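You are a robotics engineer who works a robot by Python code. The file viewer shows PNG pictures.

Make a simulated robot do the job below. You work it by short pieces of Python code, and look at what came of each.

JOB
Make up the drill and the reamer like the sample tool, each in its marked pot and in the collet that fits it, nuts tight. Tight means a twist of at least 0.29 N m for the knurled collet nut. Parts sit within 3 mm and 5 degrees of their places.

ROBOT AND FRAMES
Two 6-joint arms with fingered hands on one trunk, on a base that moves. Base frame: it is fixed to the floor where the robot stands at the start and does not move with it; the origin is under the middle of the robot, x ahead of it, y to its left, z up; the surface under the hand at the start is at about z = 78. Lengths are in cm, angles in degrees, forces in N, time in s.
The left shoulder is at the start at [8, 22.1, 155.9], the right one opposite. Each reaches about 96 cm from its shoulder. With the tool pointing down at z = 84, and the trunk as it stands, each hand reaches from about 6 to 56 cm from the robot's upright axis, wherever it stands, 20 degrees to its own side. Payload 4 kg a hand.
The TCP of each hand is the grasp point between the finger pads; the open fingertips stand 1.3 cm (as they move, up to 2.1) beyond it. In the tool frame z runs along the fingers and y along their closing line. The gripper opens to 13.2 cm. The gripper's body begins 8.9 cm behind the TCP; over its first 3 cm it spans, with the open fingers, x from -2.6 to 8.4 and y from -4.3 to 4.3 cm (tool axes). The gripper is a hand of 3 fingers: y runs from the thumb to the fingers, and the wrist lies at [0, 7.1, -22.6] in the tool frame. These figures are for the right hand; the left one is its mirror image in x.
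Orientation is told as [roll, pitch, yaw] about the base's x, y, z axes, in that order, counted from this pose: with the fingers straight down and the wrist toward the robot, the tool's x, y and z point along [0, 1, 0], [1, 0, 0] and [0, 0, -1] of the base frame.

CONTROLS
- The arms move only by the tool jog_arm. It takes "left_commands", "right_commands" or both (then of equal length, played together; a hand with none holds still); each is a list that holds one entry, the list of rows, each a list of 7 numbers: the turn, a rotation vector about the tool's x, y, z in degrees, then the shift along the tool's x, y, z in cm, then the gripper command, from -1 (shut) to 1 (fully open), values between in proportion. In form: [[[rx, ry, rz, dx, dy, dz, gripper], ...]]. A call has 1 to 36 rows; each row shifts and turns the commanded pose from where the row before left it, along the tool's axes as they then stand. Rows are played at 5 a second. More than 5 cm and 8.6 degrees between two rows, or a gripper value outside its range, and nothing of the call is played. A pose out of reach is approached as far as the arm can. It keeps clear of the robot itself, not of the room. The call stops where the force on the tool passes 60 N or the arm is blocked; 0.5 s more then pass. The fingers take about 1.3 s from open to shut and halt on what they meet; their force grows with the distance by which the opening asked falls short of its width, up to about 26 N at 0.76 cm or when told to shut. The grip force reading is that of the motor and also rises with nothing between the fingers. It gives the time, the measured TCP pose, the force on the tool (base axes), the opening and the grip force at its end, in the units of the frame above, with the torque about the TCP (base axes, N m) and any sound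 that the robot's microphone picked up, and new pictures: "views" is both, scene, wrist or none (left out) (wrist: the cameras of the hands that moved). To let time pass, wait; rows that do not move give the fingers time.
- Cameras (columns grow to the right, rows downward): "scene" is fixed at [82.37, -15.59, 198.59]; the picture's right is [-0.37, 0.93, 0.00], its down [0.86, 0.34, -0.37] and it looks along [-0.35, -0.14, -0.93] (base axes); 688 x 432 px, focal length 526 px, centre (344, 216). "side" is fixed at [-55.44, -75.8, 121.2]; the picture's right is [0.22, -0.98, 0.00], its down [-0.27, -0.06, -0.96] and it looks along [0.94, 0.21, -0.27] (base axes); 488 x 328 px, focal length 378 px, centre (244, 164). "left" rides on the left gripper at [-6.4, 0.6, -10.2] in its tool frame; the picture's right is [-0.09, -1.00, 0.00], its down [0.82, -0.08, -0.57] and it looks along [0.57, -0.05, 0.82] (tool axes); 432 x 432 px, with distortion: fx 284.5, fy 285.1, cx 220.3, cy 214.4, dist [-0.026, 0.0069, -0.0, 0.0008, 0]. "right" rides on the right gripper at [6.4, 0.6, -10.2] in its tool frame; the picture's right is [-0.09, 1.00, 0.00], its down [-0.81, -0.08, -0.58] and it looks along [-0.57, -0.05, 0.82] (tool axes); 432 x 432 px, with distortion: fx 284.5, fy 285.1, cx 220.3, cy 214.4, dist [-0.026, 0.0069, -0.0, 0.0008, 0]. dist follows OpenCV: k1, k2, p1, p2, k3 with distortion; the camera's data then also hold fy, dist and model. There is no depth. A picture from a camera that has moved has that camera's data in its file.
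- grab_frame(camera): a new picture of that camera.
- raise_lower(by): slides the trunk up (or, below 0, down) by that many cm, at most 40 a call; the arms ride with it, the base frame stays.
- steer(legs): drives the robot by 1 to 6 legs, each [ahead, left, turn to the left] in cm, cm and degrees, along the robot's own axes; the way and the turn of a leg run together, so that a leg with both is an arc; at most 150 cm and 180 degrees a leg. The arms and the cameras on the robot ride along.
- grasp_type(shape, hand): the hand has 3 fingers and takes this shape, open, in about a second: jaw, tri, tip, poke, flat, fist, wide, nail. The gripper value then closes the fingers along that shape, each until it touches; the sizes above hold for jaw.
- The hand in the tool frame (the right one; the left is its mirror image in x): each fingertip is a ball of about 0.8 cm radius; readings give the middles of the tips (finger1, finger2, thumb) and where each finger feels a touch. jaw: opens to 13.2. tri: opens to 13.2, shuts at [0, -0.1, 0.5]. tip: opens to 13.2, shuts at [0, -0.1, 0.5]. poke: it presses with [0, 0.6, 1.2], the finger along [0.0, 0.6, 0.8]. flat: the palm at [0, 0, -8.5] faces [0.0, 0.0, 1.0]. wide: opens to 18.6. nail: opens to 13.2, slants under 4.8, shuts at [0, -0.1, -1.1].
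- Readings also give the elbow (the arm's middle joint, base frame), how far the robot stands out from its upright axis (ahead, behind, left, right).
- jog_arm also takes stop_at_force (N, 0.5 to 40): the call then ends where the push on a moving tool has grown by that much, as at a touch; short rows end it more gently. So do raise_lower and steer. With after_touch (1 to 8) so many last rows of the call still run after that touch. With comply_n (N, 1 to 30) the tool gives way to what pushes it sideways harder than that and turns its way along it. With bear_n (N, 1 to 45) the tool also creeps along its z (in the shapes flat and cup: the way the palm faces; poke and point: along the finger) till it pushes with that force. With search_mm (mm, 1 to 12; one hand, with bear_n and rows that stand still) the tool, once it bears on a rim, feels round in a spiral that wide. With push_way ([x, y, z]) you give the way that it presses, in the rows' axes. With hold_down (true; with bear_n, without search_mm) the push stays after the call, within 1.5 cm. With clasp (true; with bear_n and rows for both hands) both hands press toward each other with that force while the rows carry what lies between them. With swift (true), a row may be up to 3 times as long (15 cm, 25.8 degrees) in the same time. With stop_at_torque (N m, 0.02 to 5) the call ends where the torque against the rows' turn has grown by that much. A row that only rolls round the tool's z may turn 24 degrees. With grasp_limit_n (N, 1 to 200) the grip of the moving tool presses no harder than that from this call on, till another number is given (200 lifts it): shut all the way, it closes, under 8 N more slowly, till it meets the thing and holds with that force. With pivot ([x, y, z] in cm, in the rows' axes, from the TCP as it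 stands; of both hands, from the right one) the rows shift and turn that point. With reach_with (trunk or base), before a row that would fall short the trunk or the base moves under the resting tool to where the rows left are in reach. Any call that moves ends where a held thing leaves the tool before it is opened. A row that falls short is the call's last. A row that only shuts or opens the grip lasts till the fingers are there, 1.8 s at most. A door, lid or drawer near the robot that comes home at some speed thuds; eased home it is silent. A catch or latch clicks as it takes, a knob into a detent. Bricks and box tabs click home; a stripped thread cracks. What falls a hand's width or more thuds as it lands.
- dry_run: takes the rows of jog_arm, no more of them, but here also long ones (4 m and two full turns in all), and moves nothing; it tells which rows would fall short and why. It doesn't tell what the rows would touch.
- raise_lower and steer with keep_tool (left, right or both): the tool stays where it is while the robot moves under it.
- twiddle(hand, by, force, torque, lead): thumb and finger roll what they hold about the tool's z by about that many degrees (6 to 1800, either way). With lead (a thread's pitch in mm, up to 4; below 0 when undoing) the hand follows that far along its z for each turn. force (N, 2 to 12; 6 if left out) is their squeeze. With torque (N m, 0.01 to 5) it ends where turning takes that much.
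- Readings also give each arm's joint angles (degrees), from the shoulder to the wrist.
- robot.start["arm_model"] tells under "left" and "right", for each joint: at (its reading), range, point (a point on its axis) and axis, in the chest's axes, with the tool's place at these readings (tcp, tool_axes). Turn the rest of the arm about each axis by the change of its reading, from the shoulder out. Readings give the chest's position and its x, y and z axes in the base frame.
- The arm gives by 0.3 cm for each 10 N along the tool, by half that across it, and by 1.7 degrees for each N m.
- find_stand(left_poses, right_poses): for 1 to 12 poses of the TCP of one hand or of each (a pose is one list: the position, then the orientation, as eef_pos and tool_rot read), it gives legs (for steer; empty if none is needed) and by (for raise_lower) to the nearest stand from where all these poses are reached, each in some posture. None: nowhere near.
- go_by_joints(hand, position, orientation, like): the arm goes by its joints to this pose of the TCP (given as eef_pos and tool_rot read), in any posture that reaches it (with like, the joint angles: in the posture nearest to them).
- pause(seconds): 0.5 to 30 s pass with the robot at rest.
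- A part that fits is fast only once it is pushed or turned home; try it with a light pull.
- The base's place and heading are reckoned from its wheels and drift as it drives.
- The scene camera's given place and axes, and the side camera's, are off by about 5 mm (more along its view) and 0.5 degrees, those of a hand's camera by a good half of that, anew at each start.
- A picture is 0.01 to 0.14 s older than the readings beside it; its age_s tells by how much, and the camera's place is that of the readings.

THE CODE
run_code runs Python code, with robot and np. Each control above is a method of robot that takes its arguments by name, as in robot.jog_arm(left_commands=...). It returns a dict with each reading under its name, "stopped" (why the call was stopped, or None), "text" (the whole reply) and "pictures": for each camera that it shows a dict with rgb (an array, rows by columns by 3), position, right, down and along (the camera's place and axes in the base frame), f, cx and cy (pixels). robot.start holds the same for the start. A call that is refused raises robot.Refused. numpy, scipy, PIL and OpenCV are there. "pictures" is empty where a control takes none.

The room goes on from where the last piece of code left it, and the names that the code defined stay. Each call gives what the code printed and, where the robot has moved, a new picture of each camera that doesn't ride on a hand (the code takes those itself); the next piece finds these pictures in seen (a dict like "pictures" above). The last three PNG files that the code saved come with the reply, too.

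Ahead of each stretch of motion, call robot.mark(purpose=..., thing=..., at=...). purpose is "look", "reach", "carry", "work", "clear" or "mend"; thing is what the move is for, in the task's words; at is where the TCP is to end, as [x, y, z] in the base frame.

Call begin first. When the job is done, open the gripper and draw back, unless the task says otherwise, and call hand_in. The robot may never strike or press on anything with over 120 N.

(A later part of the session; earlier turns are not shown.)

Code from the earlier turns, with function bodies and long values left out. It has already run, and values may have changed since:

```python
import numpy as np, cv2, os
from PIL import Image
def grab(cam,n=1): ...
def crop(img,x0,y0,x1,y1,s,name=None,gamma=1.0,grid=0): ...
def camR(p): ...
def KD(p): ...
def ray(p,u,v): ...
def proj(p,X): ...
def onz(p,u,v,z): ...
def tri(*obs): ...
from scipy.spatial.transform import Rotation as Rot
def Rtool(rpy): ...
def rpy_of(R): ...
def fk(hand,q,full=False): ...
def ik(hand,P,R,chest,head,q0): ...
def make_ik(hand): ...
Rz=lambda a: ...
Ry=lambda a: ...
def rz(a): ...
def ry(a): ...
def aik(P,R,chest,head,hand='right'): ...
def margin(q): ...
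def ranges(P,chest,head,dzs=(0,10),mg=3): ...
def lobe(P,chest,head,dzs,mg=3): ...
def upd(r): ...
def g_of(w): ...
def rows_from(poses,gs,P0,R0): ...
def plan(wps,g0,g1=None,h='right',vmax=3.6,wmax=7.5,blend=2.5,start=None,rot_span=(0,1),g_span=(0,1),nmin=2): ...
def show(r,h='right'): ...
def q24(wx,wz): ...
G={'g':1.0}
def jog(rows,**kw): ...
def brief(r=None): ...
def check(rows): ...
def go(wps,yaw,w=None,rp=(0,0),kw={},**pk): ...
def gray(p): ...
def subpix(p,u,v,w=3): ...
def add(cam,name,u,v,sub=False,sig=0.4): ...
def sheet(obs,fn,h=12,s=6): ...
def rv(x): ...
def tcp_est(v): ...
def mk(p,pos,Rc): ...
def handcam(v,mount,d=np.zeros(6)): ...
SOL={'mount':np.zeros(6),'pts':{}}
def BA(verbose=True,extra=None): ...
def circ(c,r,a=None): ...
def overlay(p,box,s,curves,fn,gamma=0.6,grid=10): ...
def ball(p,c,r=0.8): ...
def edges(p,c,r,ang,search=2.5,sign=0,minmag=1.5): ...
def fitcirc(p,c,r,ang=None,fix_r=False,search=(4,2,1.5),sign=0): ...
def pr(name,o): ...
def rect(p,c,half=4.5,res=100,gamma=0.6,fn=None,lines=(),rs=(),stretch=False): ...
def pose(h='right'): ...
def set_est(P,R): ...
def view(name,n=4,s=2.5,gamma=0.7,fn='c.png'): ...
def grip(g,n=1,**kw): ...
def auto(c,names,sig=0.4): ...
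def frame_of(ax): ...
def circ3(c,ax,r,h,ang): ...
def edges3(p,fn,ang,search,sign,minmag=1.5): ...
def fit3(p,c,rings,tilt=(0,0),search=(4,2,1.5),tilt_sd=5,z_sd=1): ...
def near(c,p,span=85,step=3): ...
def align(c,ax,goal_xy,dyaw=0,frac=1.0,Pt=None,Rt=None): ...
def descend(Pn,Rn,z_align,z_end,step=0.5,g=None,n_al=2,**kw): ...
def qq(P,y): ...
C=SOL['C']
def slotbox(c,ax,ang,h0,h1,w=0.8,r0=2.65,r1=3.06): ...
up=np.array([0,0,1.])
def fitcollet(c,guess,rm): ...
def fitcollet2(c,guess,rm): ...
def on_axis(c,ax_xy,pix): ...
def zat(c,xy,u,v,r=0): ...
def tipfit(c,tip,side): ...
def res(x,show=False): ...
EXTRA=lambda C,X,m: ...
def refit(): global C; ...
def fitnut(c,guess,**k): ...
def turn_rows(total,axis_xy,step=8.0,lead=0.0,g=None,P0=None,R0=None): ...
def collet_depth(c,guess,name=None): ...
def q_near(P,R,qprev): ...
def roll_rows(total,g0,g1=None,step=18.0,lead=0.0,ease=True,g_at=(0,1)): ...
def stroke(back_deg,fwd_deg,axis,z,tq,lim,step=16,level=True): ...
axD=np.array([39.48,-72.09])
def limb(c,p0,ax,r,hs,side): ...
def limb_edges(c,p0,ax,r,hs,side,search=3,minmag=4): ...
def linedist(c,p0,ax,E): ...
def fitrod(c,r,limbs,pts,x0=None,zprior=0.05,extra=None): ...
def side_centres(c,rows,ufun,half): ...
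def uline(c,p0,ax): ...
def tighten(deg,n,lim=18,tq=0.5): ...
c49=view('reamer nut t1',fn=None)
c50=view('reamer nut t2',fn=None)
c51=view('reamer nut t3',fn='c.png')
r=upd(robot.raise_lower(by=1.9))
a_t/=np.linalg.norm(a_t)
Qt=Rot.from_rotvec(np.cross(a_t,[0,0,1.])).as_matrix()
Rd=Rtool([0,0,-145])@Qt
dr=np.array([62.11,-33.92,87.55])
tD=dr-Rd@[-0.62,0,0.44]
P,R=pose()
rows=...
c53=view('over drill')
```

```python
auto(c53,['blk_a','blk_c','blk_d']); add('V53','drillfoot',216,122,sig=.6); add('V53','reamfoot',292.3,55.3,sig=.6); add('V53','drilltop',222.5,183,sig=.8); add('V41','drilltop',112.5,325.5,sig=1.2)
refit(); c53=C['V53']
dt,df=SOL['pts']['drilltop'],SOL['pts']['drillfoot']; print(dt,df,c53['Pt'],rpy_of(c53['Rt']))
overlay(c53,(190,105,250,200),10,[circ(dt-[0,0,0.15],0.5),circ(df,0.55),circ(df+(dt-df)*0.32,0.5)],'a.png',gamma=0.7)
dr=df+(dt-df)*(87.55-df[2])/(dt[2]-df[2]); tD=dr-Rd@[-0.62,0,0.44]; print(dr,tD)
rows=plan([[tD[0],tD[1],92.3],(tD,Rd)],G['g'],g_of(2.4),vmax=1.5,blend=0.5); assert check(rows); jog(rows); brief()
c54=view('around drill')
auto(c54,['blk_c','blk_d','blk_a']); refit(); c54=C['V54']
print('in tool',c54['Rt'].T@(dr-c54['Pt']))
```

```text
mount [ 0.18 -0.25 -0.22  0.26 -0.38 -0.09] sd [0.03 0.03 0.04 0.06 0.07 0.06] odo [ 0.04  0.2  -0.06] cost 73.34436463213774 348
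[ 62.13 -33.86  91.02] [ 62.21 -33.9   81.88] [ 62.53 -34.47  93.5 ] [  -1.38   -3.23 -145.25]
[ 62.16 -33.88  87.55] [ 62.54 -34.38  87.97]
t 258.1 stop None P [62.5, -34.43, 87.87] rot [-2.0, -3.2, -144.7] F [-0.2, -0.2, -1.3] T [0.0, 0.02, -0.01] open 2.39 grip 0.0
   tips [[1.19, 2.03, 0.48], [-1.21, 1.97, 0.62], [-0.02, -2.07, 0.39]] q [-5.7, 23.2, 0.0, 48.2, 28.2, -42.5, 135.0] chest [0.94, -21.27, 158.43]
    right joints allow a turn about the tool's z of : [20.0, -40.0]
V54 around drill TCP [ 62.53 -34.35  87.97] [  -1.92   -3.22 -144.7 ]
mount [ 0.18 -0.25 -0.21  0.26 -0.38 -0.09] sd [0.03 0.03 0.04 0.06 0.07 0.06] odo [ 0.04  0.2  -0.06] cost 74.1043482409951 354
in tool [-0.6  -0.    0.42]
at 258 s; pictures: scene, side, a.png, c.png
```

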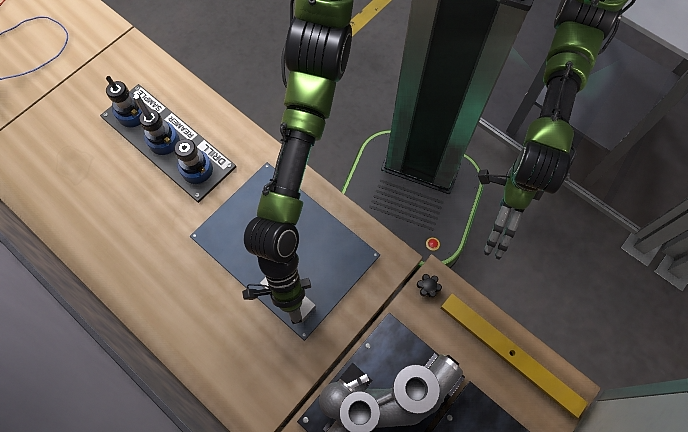

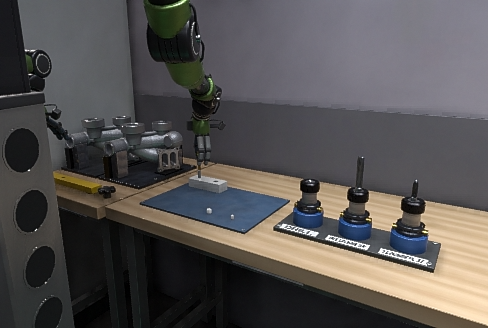

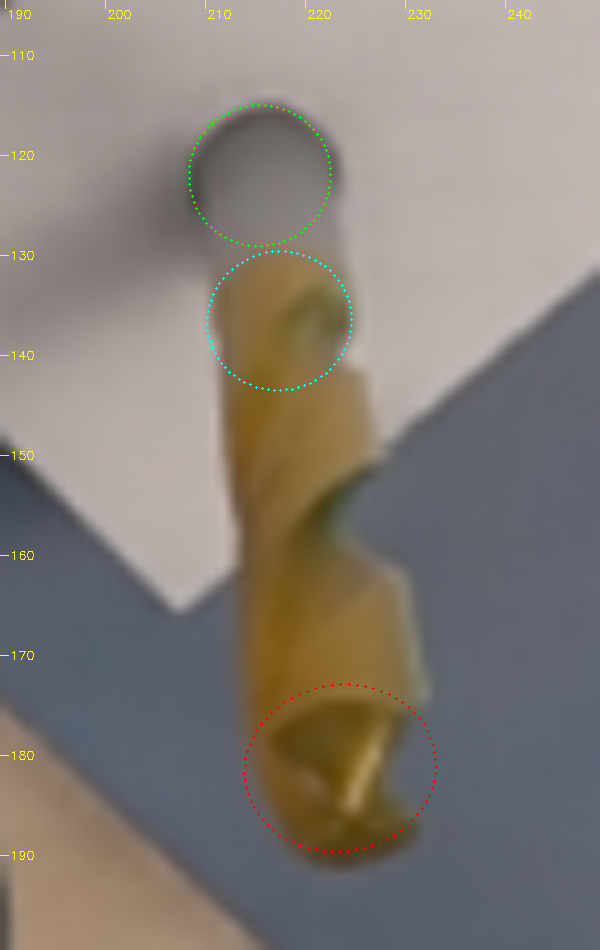

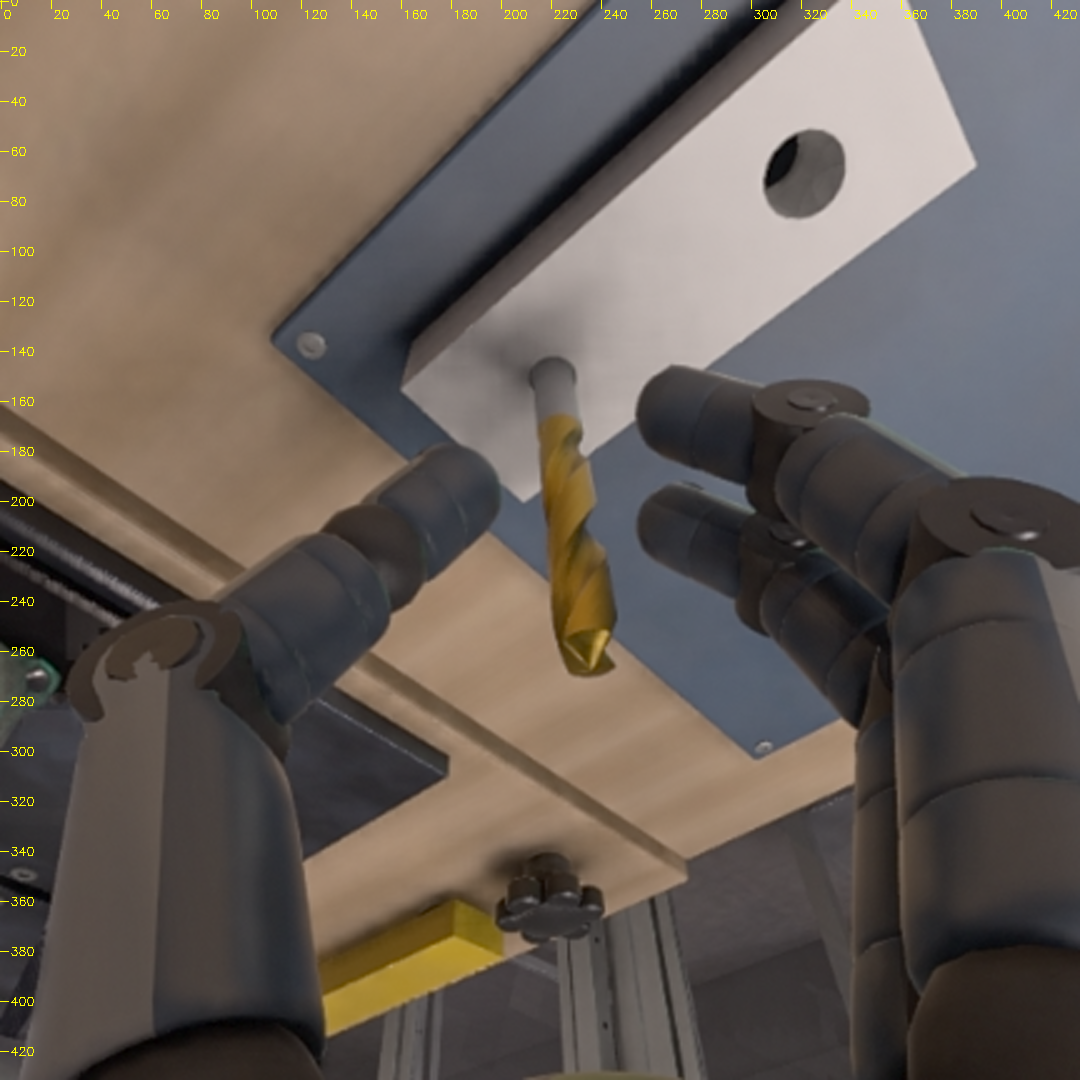

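```python
grip(-1,3,grasp_limit_n=8)
c55=view('drill gripped')
Image.fromarray(np.hstack([crop(c['rgbf'],185,130,275,280,7,None,0.6,10) for c in(c54,c55)])).save('a.png')
```

```text
t 260.0 stop None P [62.47, -34.43, 87.84] rot [-2.0, -3.2, -144.6] F [-0.1, -0.3, -0.3] T [0.0, -0.01, 0.01] open 0.12 grip 7.9
   tips [[1.2, 0.11, 0.23], [-1.25, 0.86, 0.63], [0.03, -1.01, 0.45]] q [-5.7, 23.1, 0.0, 48.2, 28.2, -42.5, 135.0] chest [0.95, -21.27, 158.43]
    right_mean force : [0.05, -0.1, 0.13]
    right_touch : [None, [-0.83, 0.34, 0.51], [-0.23, -0.4, 0.38]]
    right joints allow a turn about the tool's z of : [20.0, -40.0]
V55 drill gripped TCP [ 62.5  -34.35  87.94] [  -1.93   -3.24 -144.64]
at 260 s; pictures: scene, side, c.png, a.png
```

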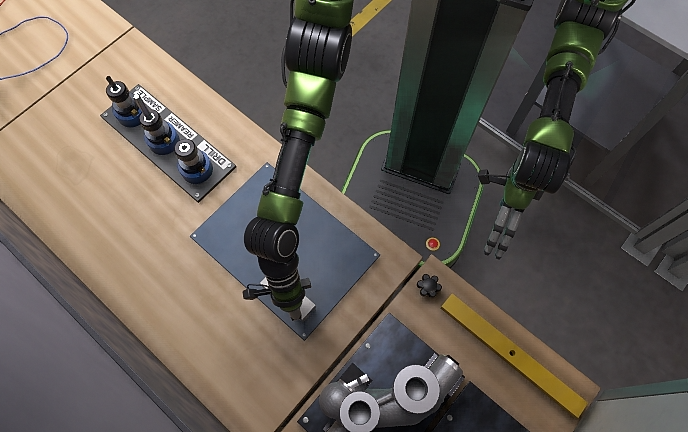

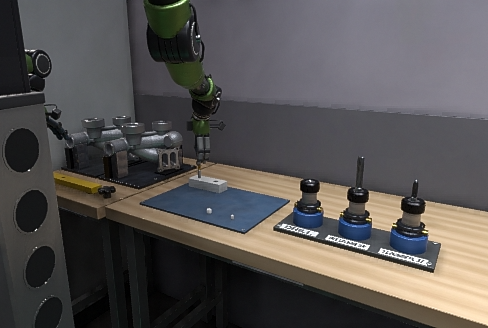

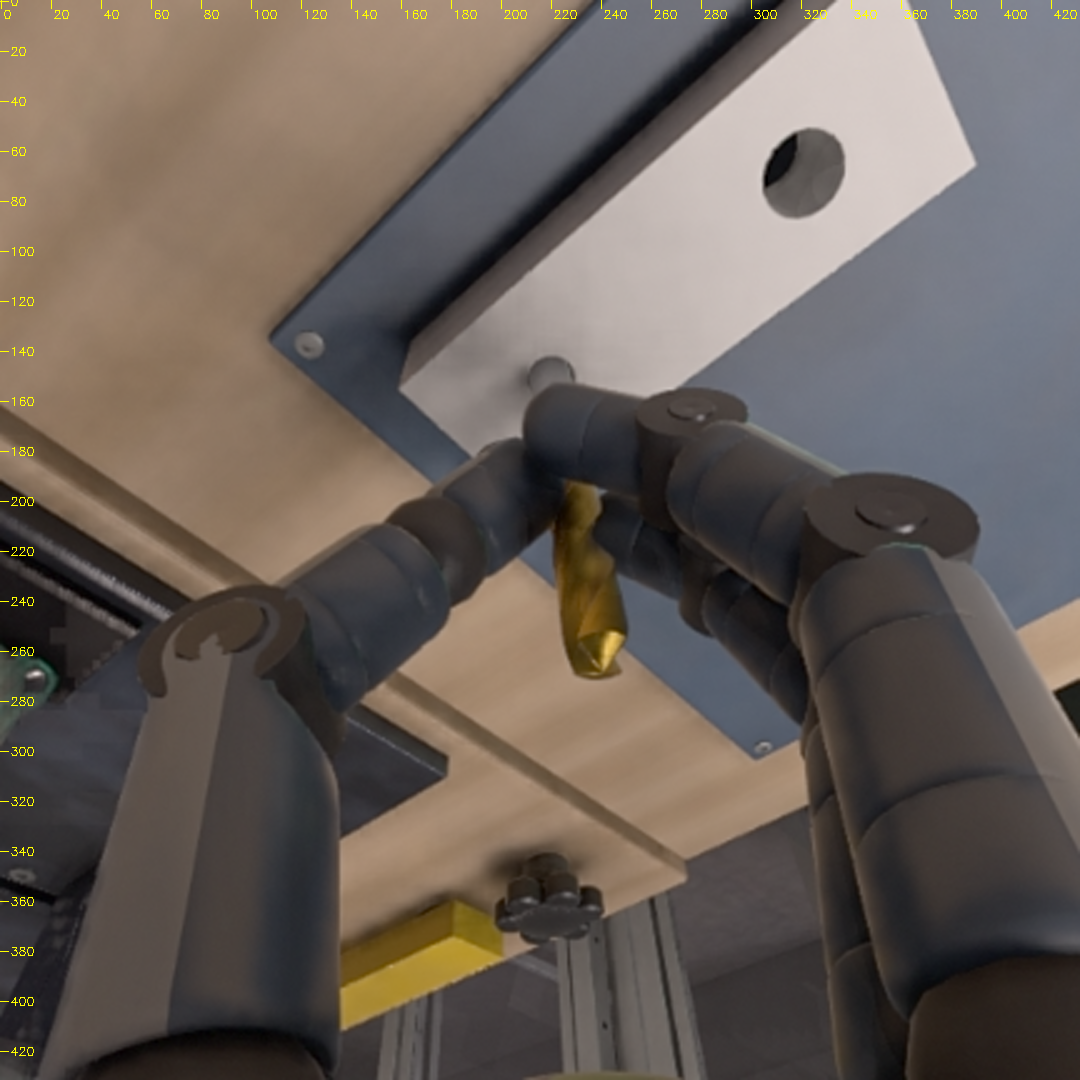

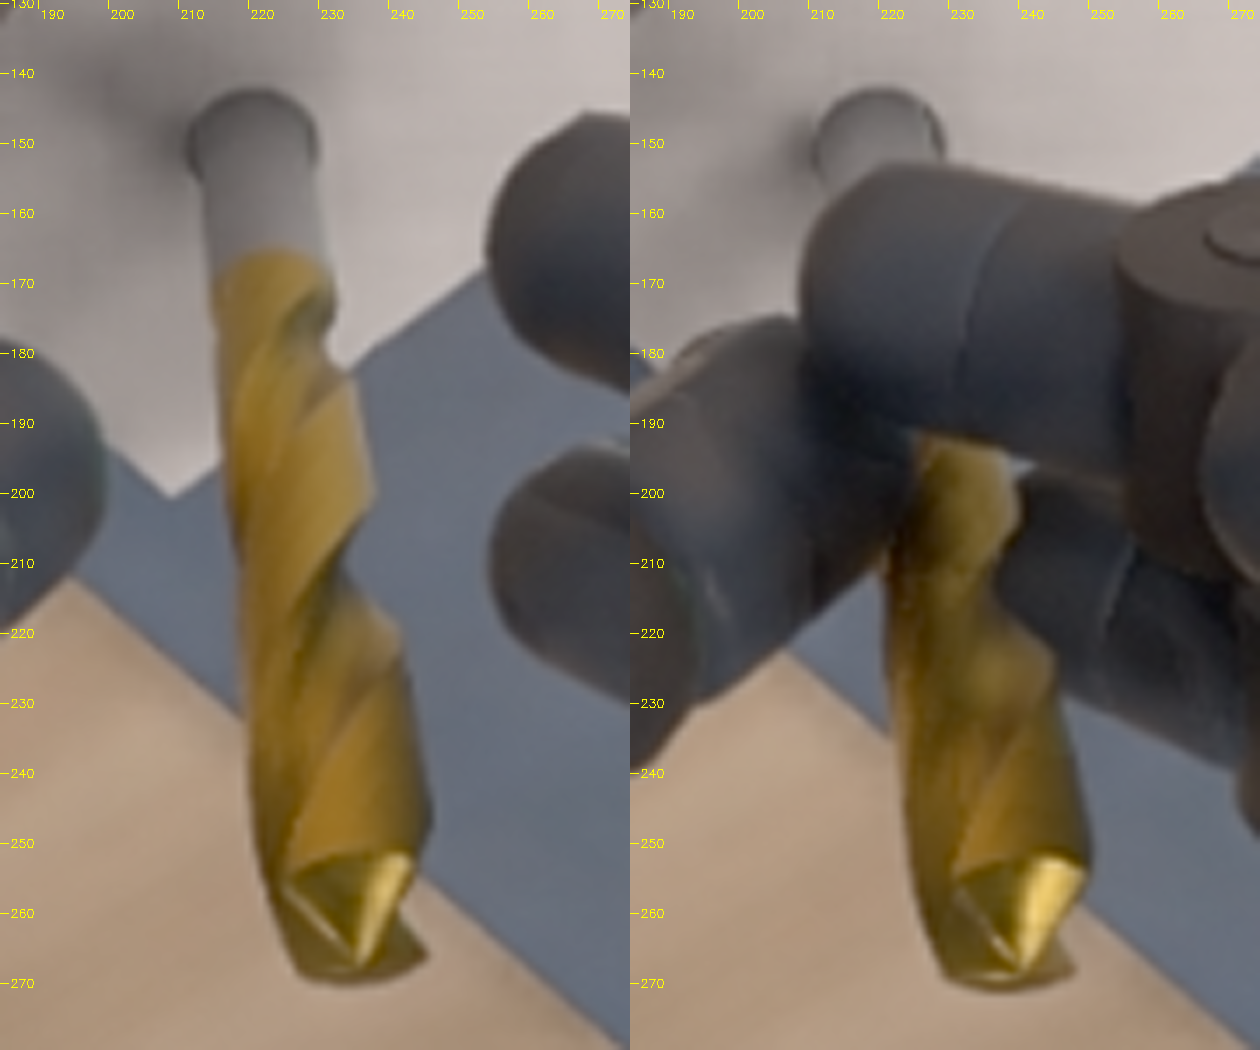

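```python
print('tip z',zat(c54,dt[:2],235.3,267.3),'flute',zat(c54,df[:2],223,164.7,0.5))
print('tip tri',tri((c54,235.3,267.3),(C['V8'],311.5,319.5),(C['V2'],316.8,391)))
print('nutD',axD)
robot.mark(purpose='carry',thing='drill into the yellow collet',at=[39.9,-72.6,94.7])
P0,R0=pose()
Re=rz(-2)@R0; t=np.r_[axD,0]-Re@[-0.6,0.05,0.44]
lift=rows_from([(P0+[0,0,d],R0) for d in(0.3,0.9,1.8,2.9,4.2)],[-1]*5,P0,R0)
rows=lift+plan([[P0[0]-0.8,P0[1]-1.5,96.0],[46,-62,101.3],(np.array([t[0],t[1],101.0]),Re)],-1,start=(P0+[0,0,4.2],R0),vmax=2.4,blend=4)
assert check(rows); jog(rows); brief()
c56=view('drill over collet'); D6=grab('side',6)
Image.fromarray(np.hstack([crop(c['rgbf'],185,100,275,280,6,None,0.6,10) for c in(c55,c56)])).save('a.png')
crop(D6['rgbf'],280,120,345,205,11,'b.png',0.6,10);
```

```text
tip z 91.36902374376547 flute 84.77523577309732
tip tri (array([ 62.09, -33.87,  91.25]), [0.1, 0.15, 0.1])
nutD [ 39.48 -72.09]
t 266.7 stop None P [39.81, -72.79, 100.7] rot [-2.1, -3.1, -146.6] F [0.0, 0.1, -1.0] T [-0.01, 0.0, -0.01] open 0.06 grip 7.3
   tips [[1.2, 0.11, 0.23], [-1.25, 0.86, 0.63], [0.03, -1.01, 0.45]] q [51.4, 6.7, 0.0, 93.0, 37.3, -96.2, 101.3] chest [0.97, -21.47, 158.48]
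    right_touch : [None, [-0.85, 0.39, 0.54], [-0.29, -0.41, 0.4]]
    right joints allow a turn about the tool's z of : [70.0, -30.0]
V56 drill over collet TCP [ 39.84 -72.75 100.68] [  -2.12   -3.13 -146.59]
at 267 s; pictures: scene, side, c.png, a.png, b.png
```

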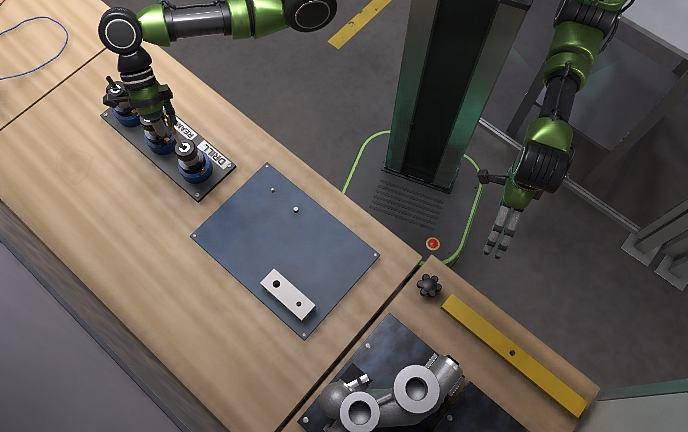

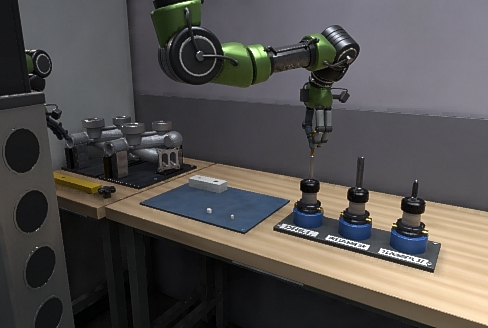

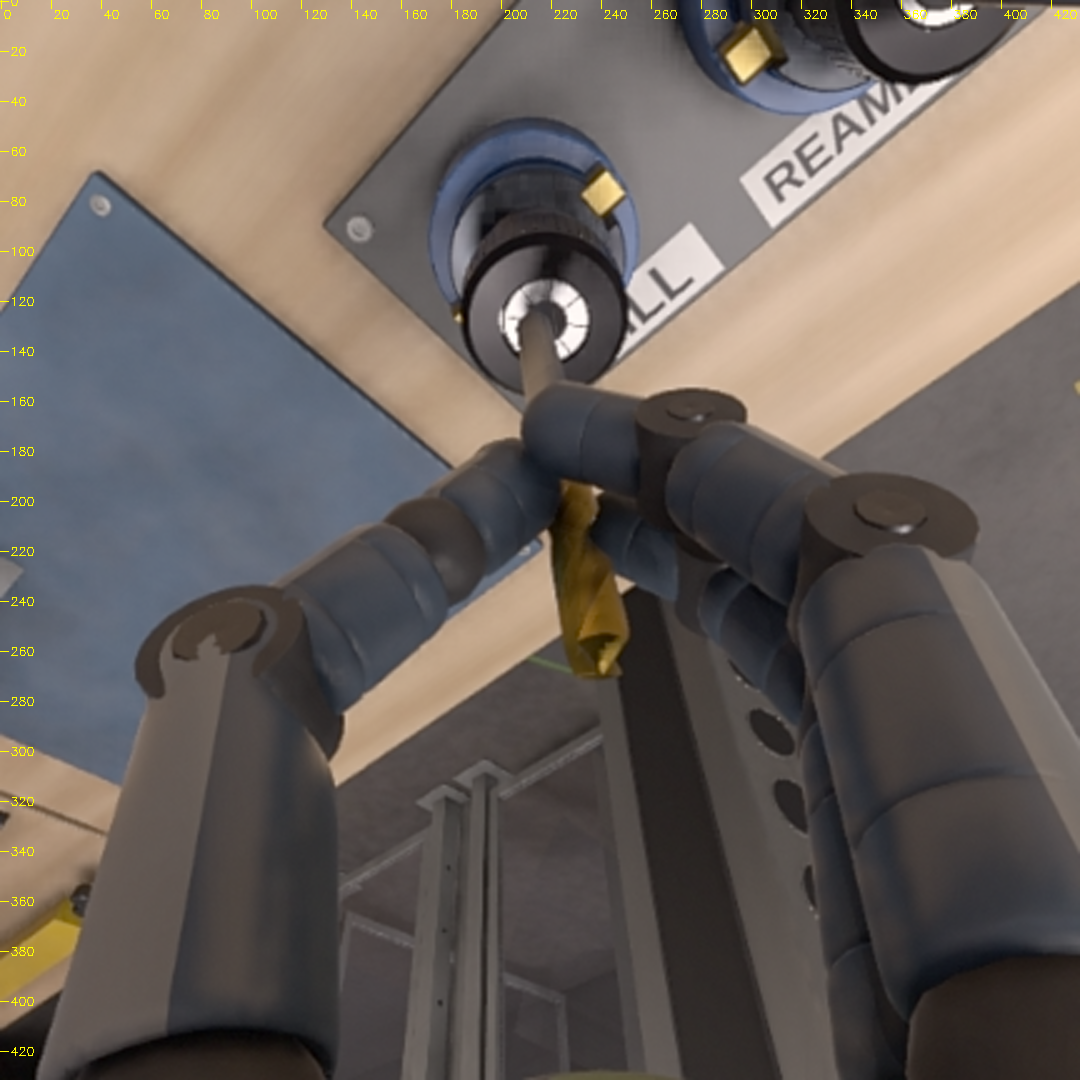

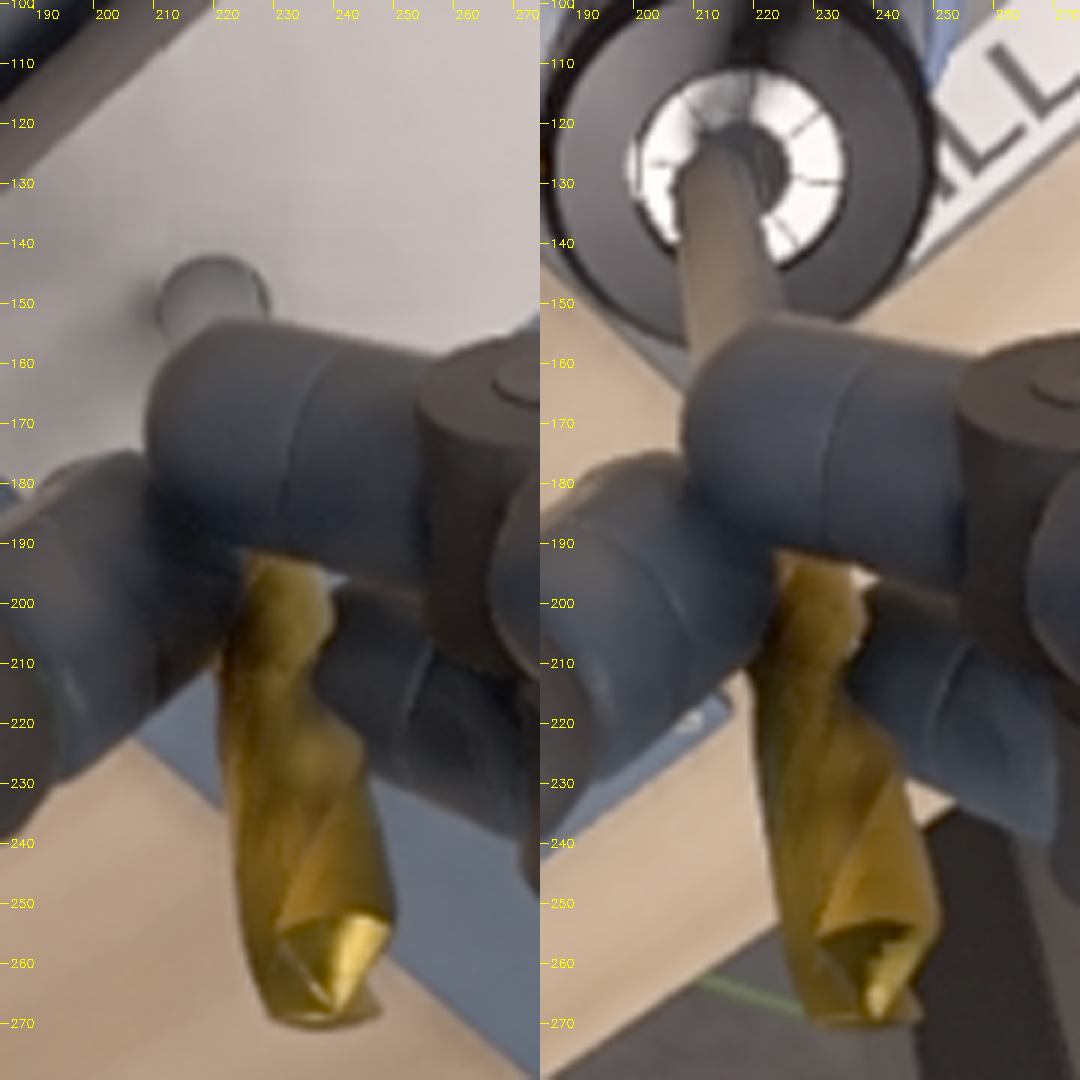

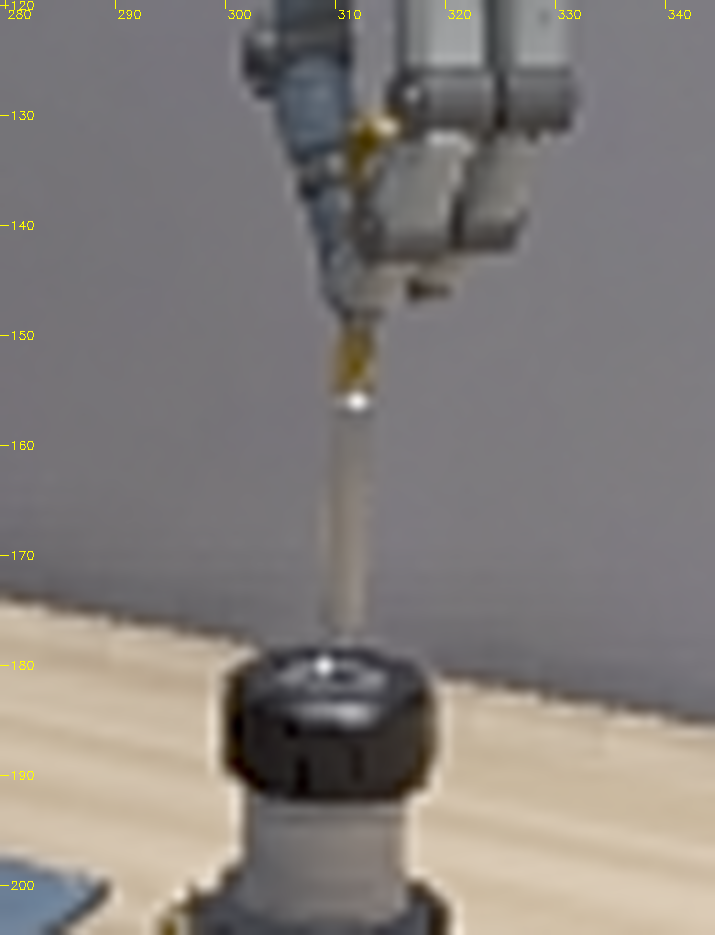

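```python
auto(c56,['Dr_a','Dr_b','Re_a','Re_b']); add('V56','s_fd',143.3,90.7,sig=.6); add('V56','t_fr',39.6,81.6,sig=.6); refit(); c56=C['V56']
crop(c56['rgbf'],195,105,240,160,16,'c.png',1.0,5)
def fitdrill(c,tip,vb,ub):
    return fitrod(c,0.5,[(np.arange(-8.4,-5.3,0.15),-1),(np.arange(-8.4,-5.8,0.15),1)],[(3.36,tip[0],tip[1],'c'),(-8.9,ub,vb,'n')],x0=np.r_[(c['Pt']+c['Rt']@[-0.6,0.05,0])[:2],0,0,0])
p0,ax,E=fitdrill(c56,(240.7,269.2),123.4,213.8); bot=p0-9.02*ax; print('bottom',bot,'in tool',c56['Rt'].T@(p0-0.44*ax-c56['Pt']))
om=fitcirc(c56,[*axD,90.62],0.64,sign=1,ang=np.arange(-170,30,5),search=(2,1.5)); pr('mouth',om)
oo=fitcirc(c56,[*axD,90.62],1.24,sign=-1,ang=np.r_[np.arange(-220,70,4)],search=(1.5,1.2)); pr('collet top',oo)
oh=fitcirc(c56,[*axD,90.53],2.5,search=(2,1.5)); pr('nut outer',oh)
cD=mk(D6,C['D']['position'],camR(C['D']))
print('rod',side_centres(cD,np.arange(158,177,2),uline(cD,p0,ax),2.1)[:,3])
print('nut',side_centres(cD,np.arange(183,190,1),uline(cD,np.array([*axD,100]),up),9.7)[:,3],side_centres(cD,np.arange(194,199,1),uline(cD,np.array([*axD,100]),up),7.4)[:,3])
overlay(cD,(295,125,330,195),14,[limb(cD,p0,ax,0.5,np.arange(-9,3.3,0.3),s) for s in(-1,1)]+[circ3(p0,ax,0.5,-9.02,np.arange(0,360,20)),circ([*axD,90.53],2.5)],'a.png')
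overlay(c56,(180,85,255,165),11,[limb(c56,p0,ax,0.5,np.arange(-9,-4,0.3),s) for s in(-1,1)]+[circ3(p0,ax,0.5,-8.9,np.arange(0,360,10)),circ([*axD,90.62],0.64),circ([*axD,90.62],1.24)],'b.png',gamma=0.9)
```

```text
mount [ 0.18 -0.25 -0.22  0.28 -0.38 -0.11] sd [0.03 0.03 0.04 0.06 0.07 0.06] odo [ 0.03  0.18 -0.06] cost 81.09380552972314 366
   rod [ 39.48 -72.14 100.65] tilt [-3.31  0.3 ] slip -0.0 limb mad 0.013 34 pts [-0.1 -0.   0.1 -0.4]
bottom [ 40.   -72.18  91.65] in tool [-0.68  0.    0.47]
mouth [39.522, -72.107, 90.62] r 0.643 mad 0.007 n 38
collet top [39.489, -72.125, 90.62] r 1.222 mad 0.007 n 73
nut outer [39.52, -72.116, 90.53] r 2.473 mad 0.011 n 78
rod [ 0.4   0.35  0.    0.   -0.55 -0.4   0.15  1.    1.05  1.1 ]
nut [-0.05  0.05  0.15  0.2   0.25  0.25  0.  ] [0.15 0.15 0.15 0.2  0.15]
at 267 s; pictures: c.png, a.png, b.png
```

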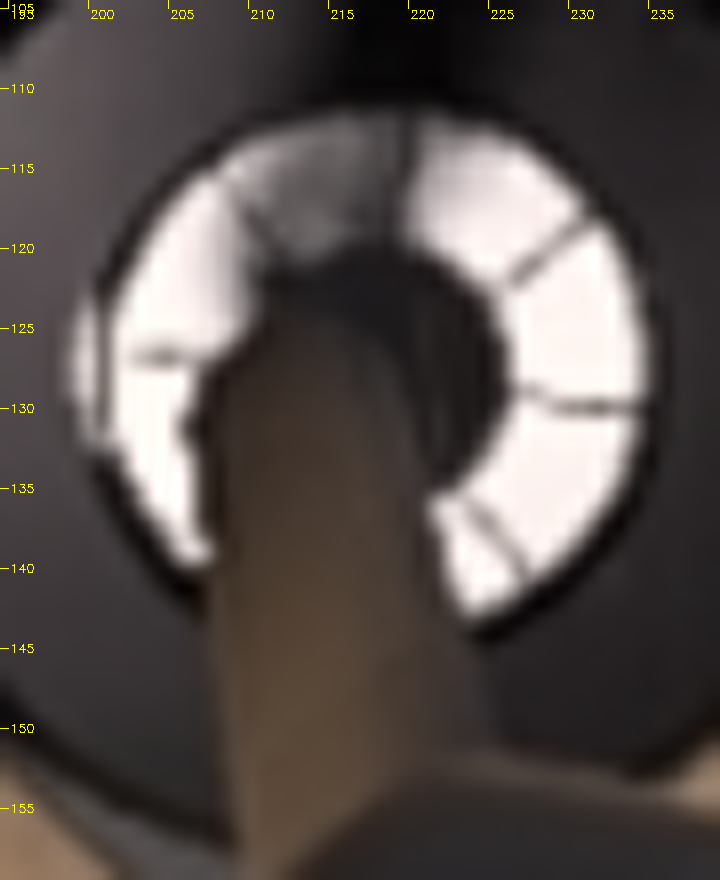

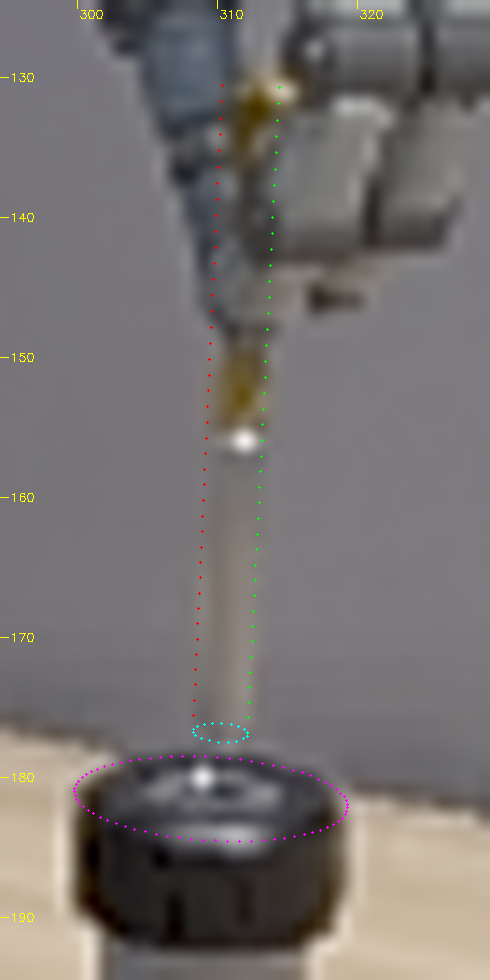

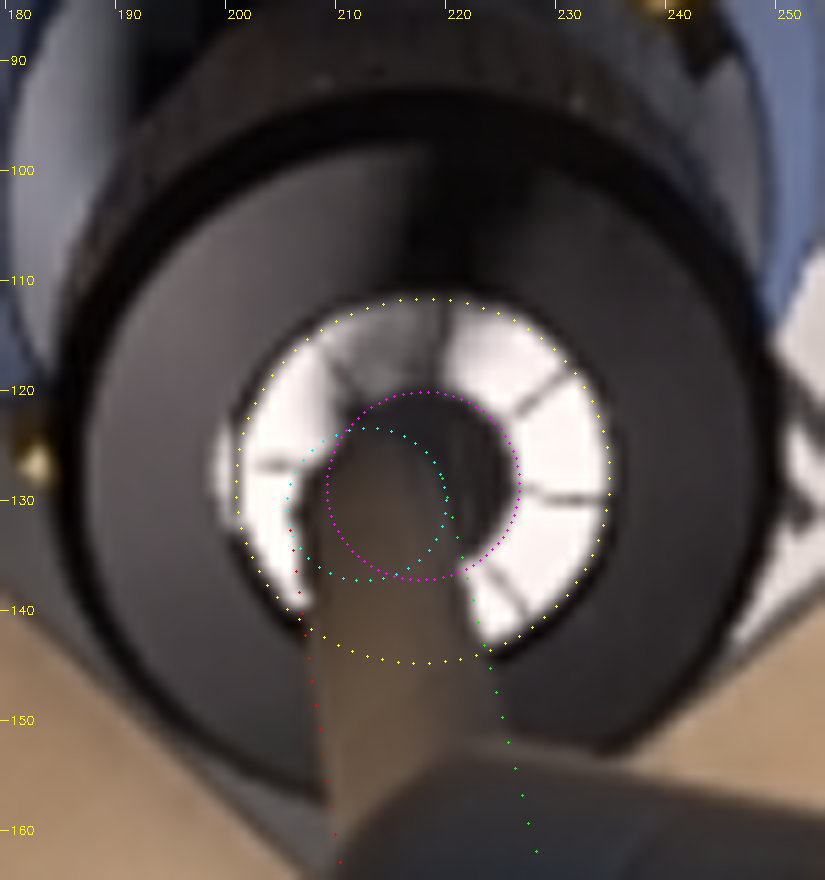

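```python
Pn,Rn=align(bot+[-0.015,0.02,0],ax,[39.50,-72.12]); print(Pn,rpy_of(Rn))
rows=plan([(Pn-[0,0,0.6],Rn)],-1,vmax=0.5,wmax=1.2); assert check(rows); jog(rows); brief()
c57=view('drill at mouth',fn=None); D7=grab('side',6)
Image.fromarray(np.hstack([crop(c['rgbf'],195,105,260,280,6,None,0.7,10) for c in(c56,c57)])).save('a.png')
crop(c57['rgbf'],190,105,240,160,16,'c.png',0.8,5)
crop(D7['rgbf'],290,125,330,195,14,'b.png',0.6,10);
```

```text
[ 39.94 -72.7  100.64] [  -4.2    -5.65 -146.4 ]
t 267.8 stop None P [39.94, -72.64, 100.17] rot [-4.5, -5.5, -146.5] F [0.1, 0.3, -0.4] T [0.0, -0.01, 0.0] open 0.06 grip 8.2
   tips [[1.2, 0.11, 0.23], [-1.25, 0.86, 0.63], [0.03, -1.01, 0.45]] q [50.1, 8.1, 0.0, 90.5, 34.9, -96.8, 102.9] chest [0.98, -21.48, 158.48]
    right_touch : [None, [-0.95, 0.41, 0.5], [-0.32, -0.4, 0.36]]
    right joints allow a turn about the tool's z of : [60.0, -30.0]
V57 drill at mouth TCP [ 39.95 -72.6  100.08] [  -4.38   -5.59 -146.47]
at 268 s; pictures: scene, side, a.png, c.png, b.png
```

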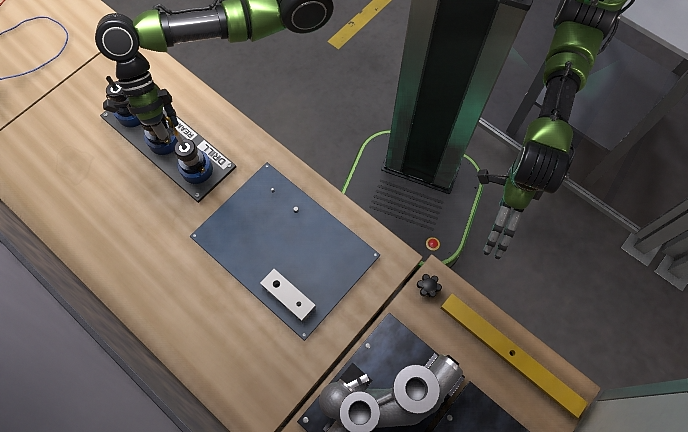

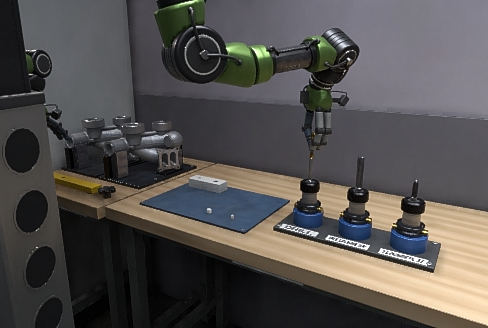

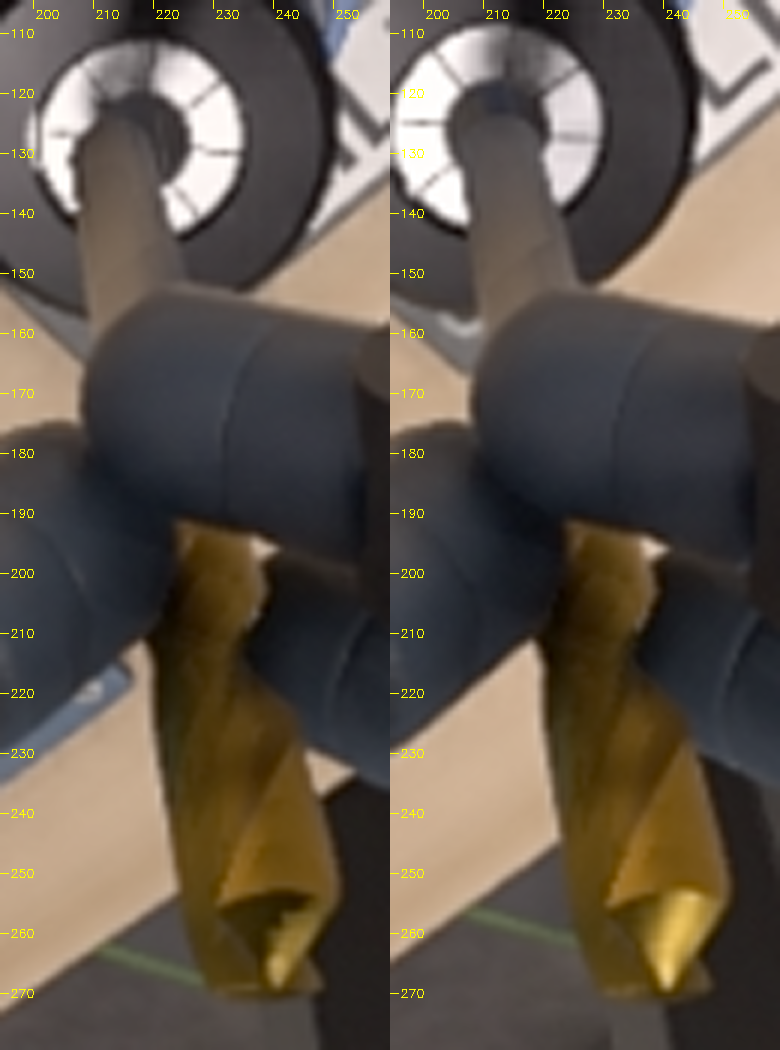

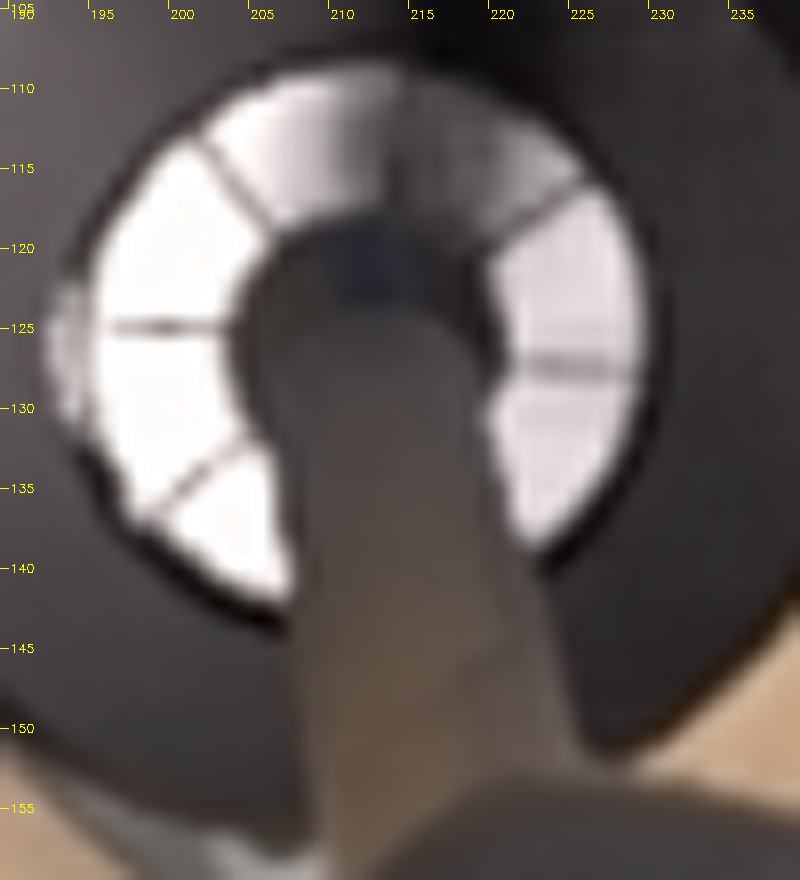

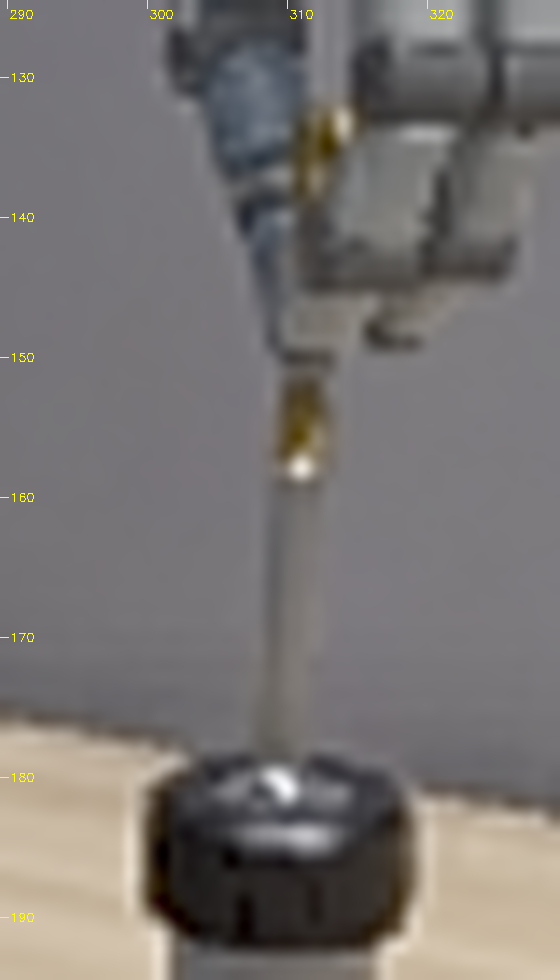

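```python
p0,ax,E=fitdrill(c57,(240.8,269.3),124,213)
bot=p0-9.02*ax
print('p0',p0,'ax',ax,'tilt',np.degrees(np.arccos(ax[2])),'bot',bot)
m=fitcirc(c57,[*axD,90.62],1.24,sign=-1,ang=np.arange(-220,70,4),search=(2.5,1.2))
print(m[:3])
def circ(c,r,n=60):
    a=np.linspace(0,2*np.pi,n); return np.c_[c[0]+r*np.cos(a),c[1]+r*np.sin(a),np.full(n,c[2])]
im=overlay(c57,(170,80,260,170),10,[circ(bot,0.5),circ(m[0],0.52),circ(m[0],m[1])],'c.png')
crop(c57['rgbf'],170,80,260,170,10,'d.png',0.6,10)
```

```text
   rod [ 39.5  -72.01 100.09] tilt [ 0.1  -0.24] slip 0.01 limb mad 0.021 38 pts [-0.  -0.1 -0.1  0.1]
p0 [ 39.5  -72.01 100.09] ax [ 0. -0.  1.] tilt 0.2614883224995811 bot [ 39.48 -71.97  91.07]
(array([ 39.53, -72.06,  90.62]), np.float64(1.2296159789257068), 0.007139893959455468)
at 268 s; pictures: c.png, d.png
```

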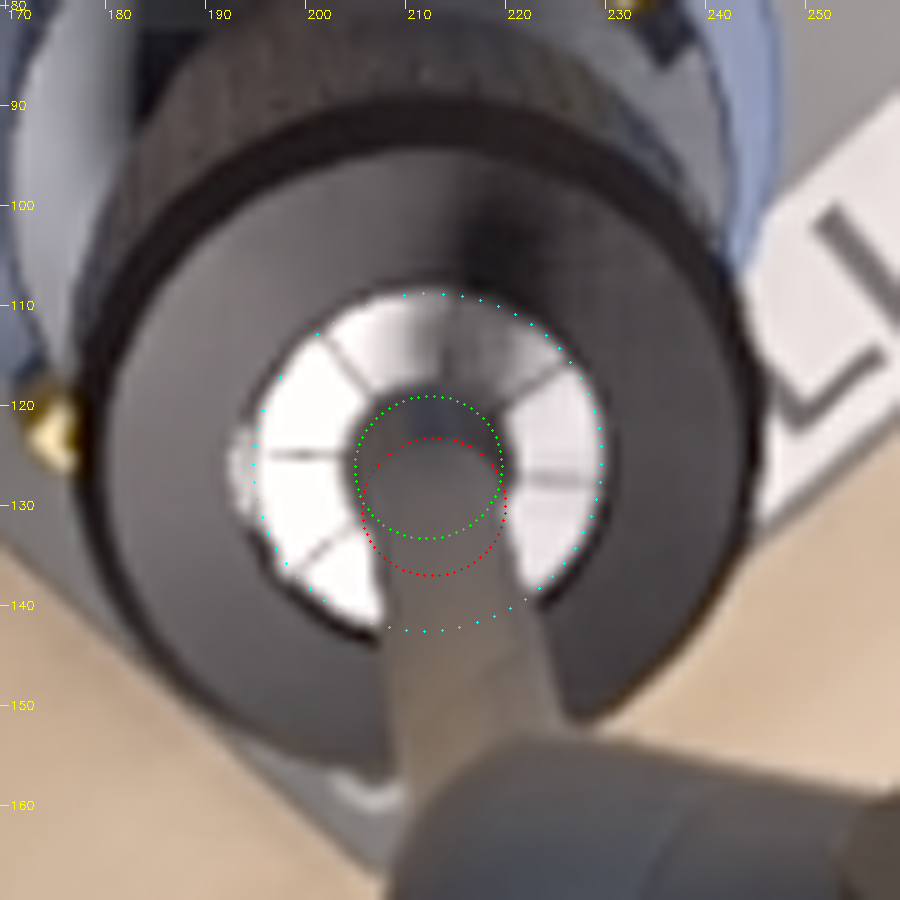

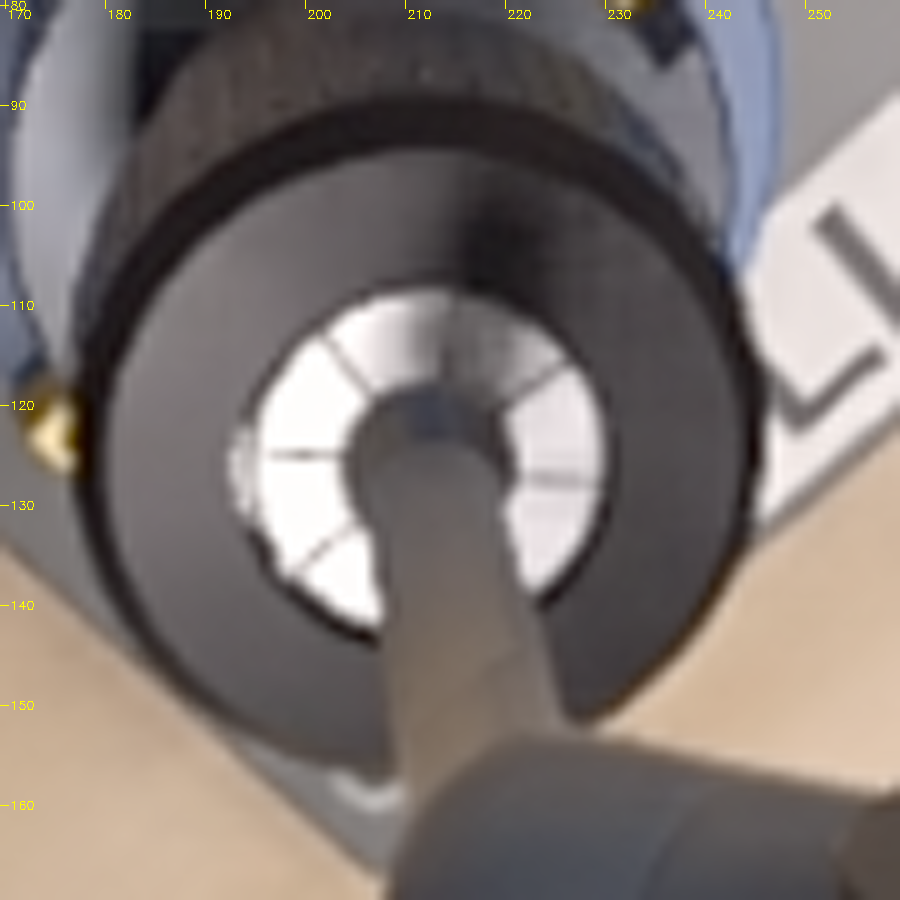

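```python
P,R=pose()
d=np.array([m[0][0]-bot[0],m[0][1]-bot[1],0]); print(d)
robot.mark(purpose='carry',thing='drill into the yellow collet',at=[float(P[0]+d[0]),float(P[1]+d[1]),94.7])
r=descend(P+d*0.9,R,P[2]-0.15,94.3,step=0.3,n_al=1,stop_at_force=3.5)
c58=view('drill lowered')
```

```text
[ 0.05 -0.09  0.  ]
t 272.7 stop stopped in row 20 (right hand): the force on the tool changed by as much as was asked; the commanded pose now lies on the row's line, as far along as the tool got P [39.99, -72.7, 94.8] rot [-4.3, -5.7, -146.3] F [0.3, -0.4, 1.5] T [-0.01, 0.04, 0.02] open 0.06 grip 8.4
   tips [[1.2, 0.11, 0.23], [-1.16, 0.83, 0.56], [0.03, -1.01, 0.45]] q [50.1, 8.6, 0.0, 80.8, 34.6, -89.2, 97.6] chest [0.97, -21.47, 158.48]
    right_touch : [None, [-0.91, 0.41, 0.5], [-0.35, -0.34, 0.4]]
    right joints allow a turn about the tool's z of : [60.0, -50.0]
    stopped in row 20 (right hand) : the force on the tool changed by as much as was asked; the commanded pose now lies on the row's line, as far along as the tool got
V58 drill lowered TCP [ 39.97 -72.71  94.68] [  -4.28   -5.72 -146.33]
at 273 s; pictures: scene, side, c.png
```

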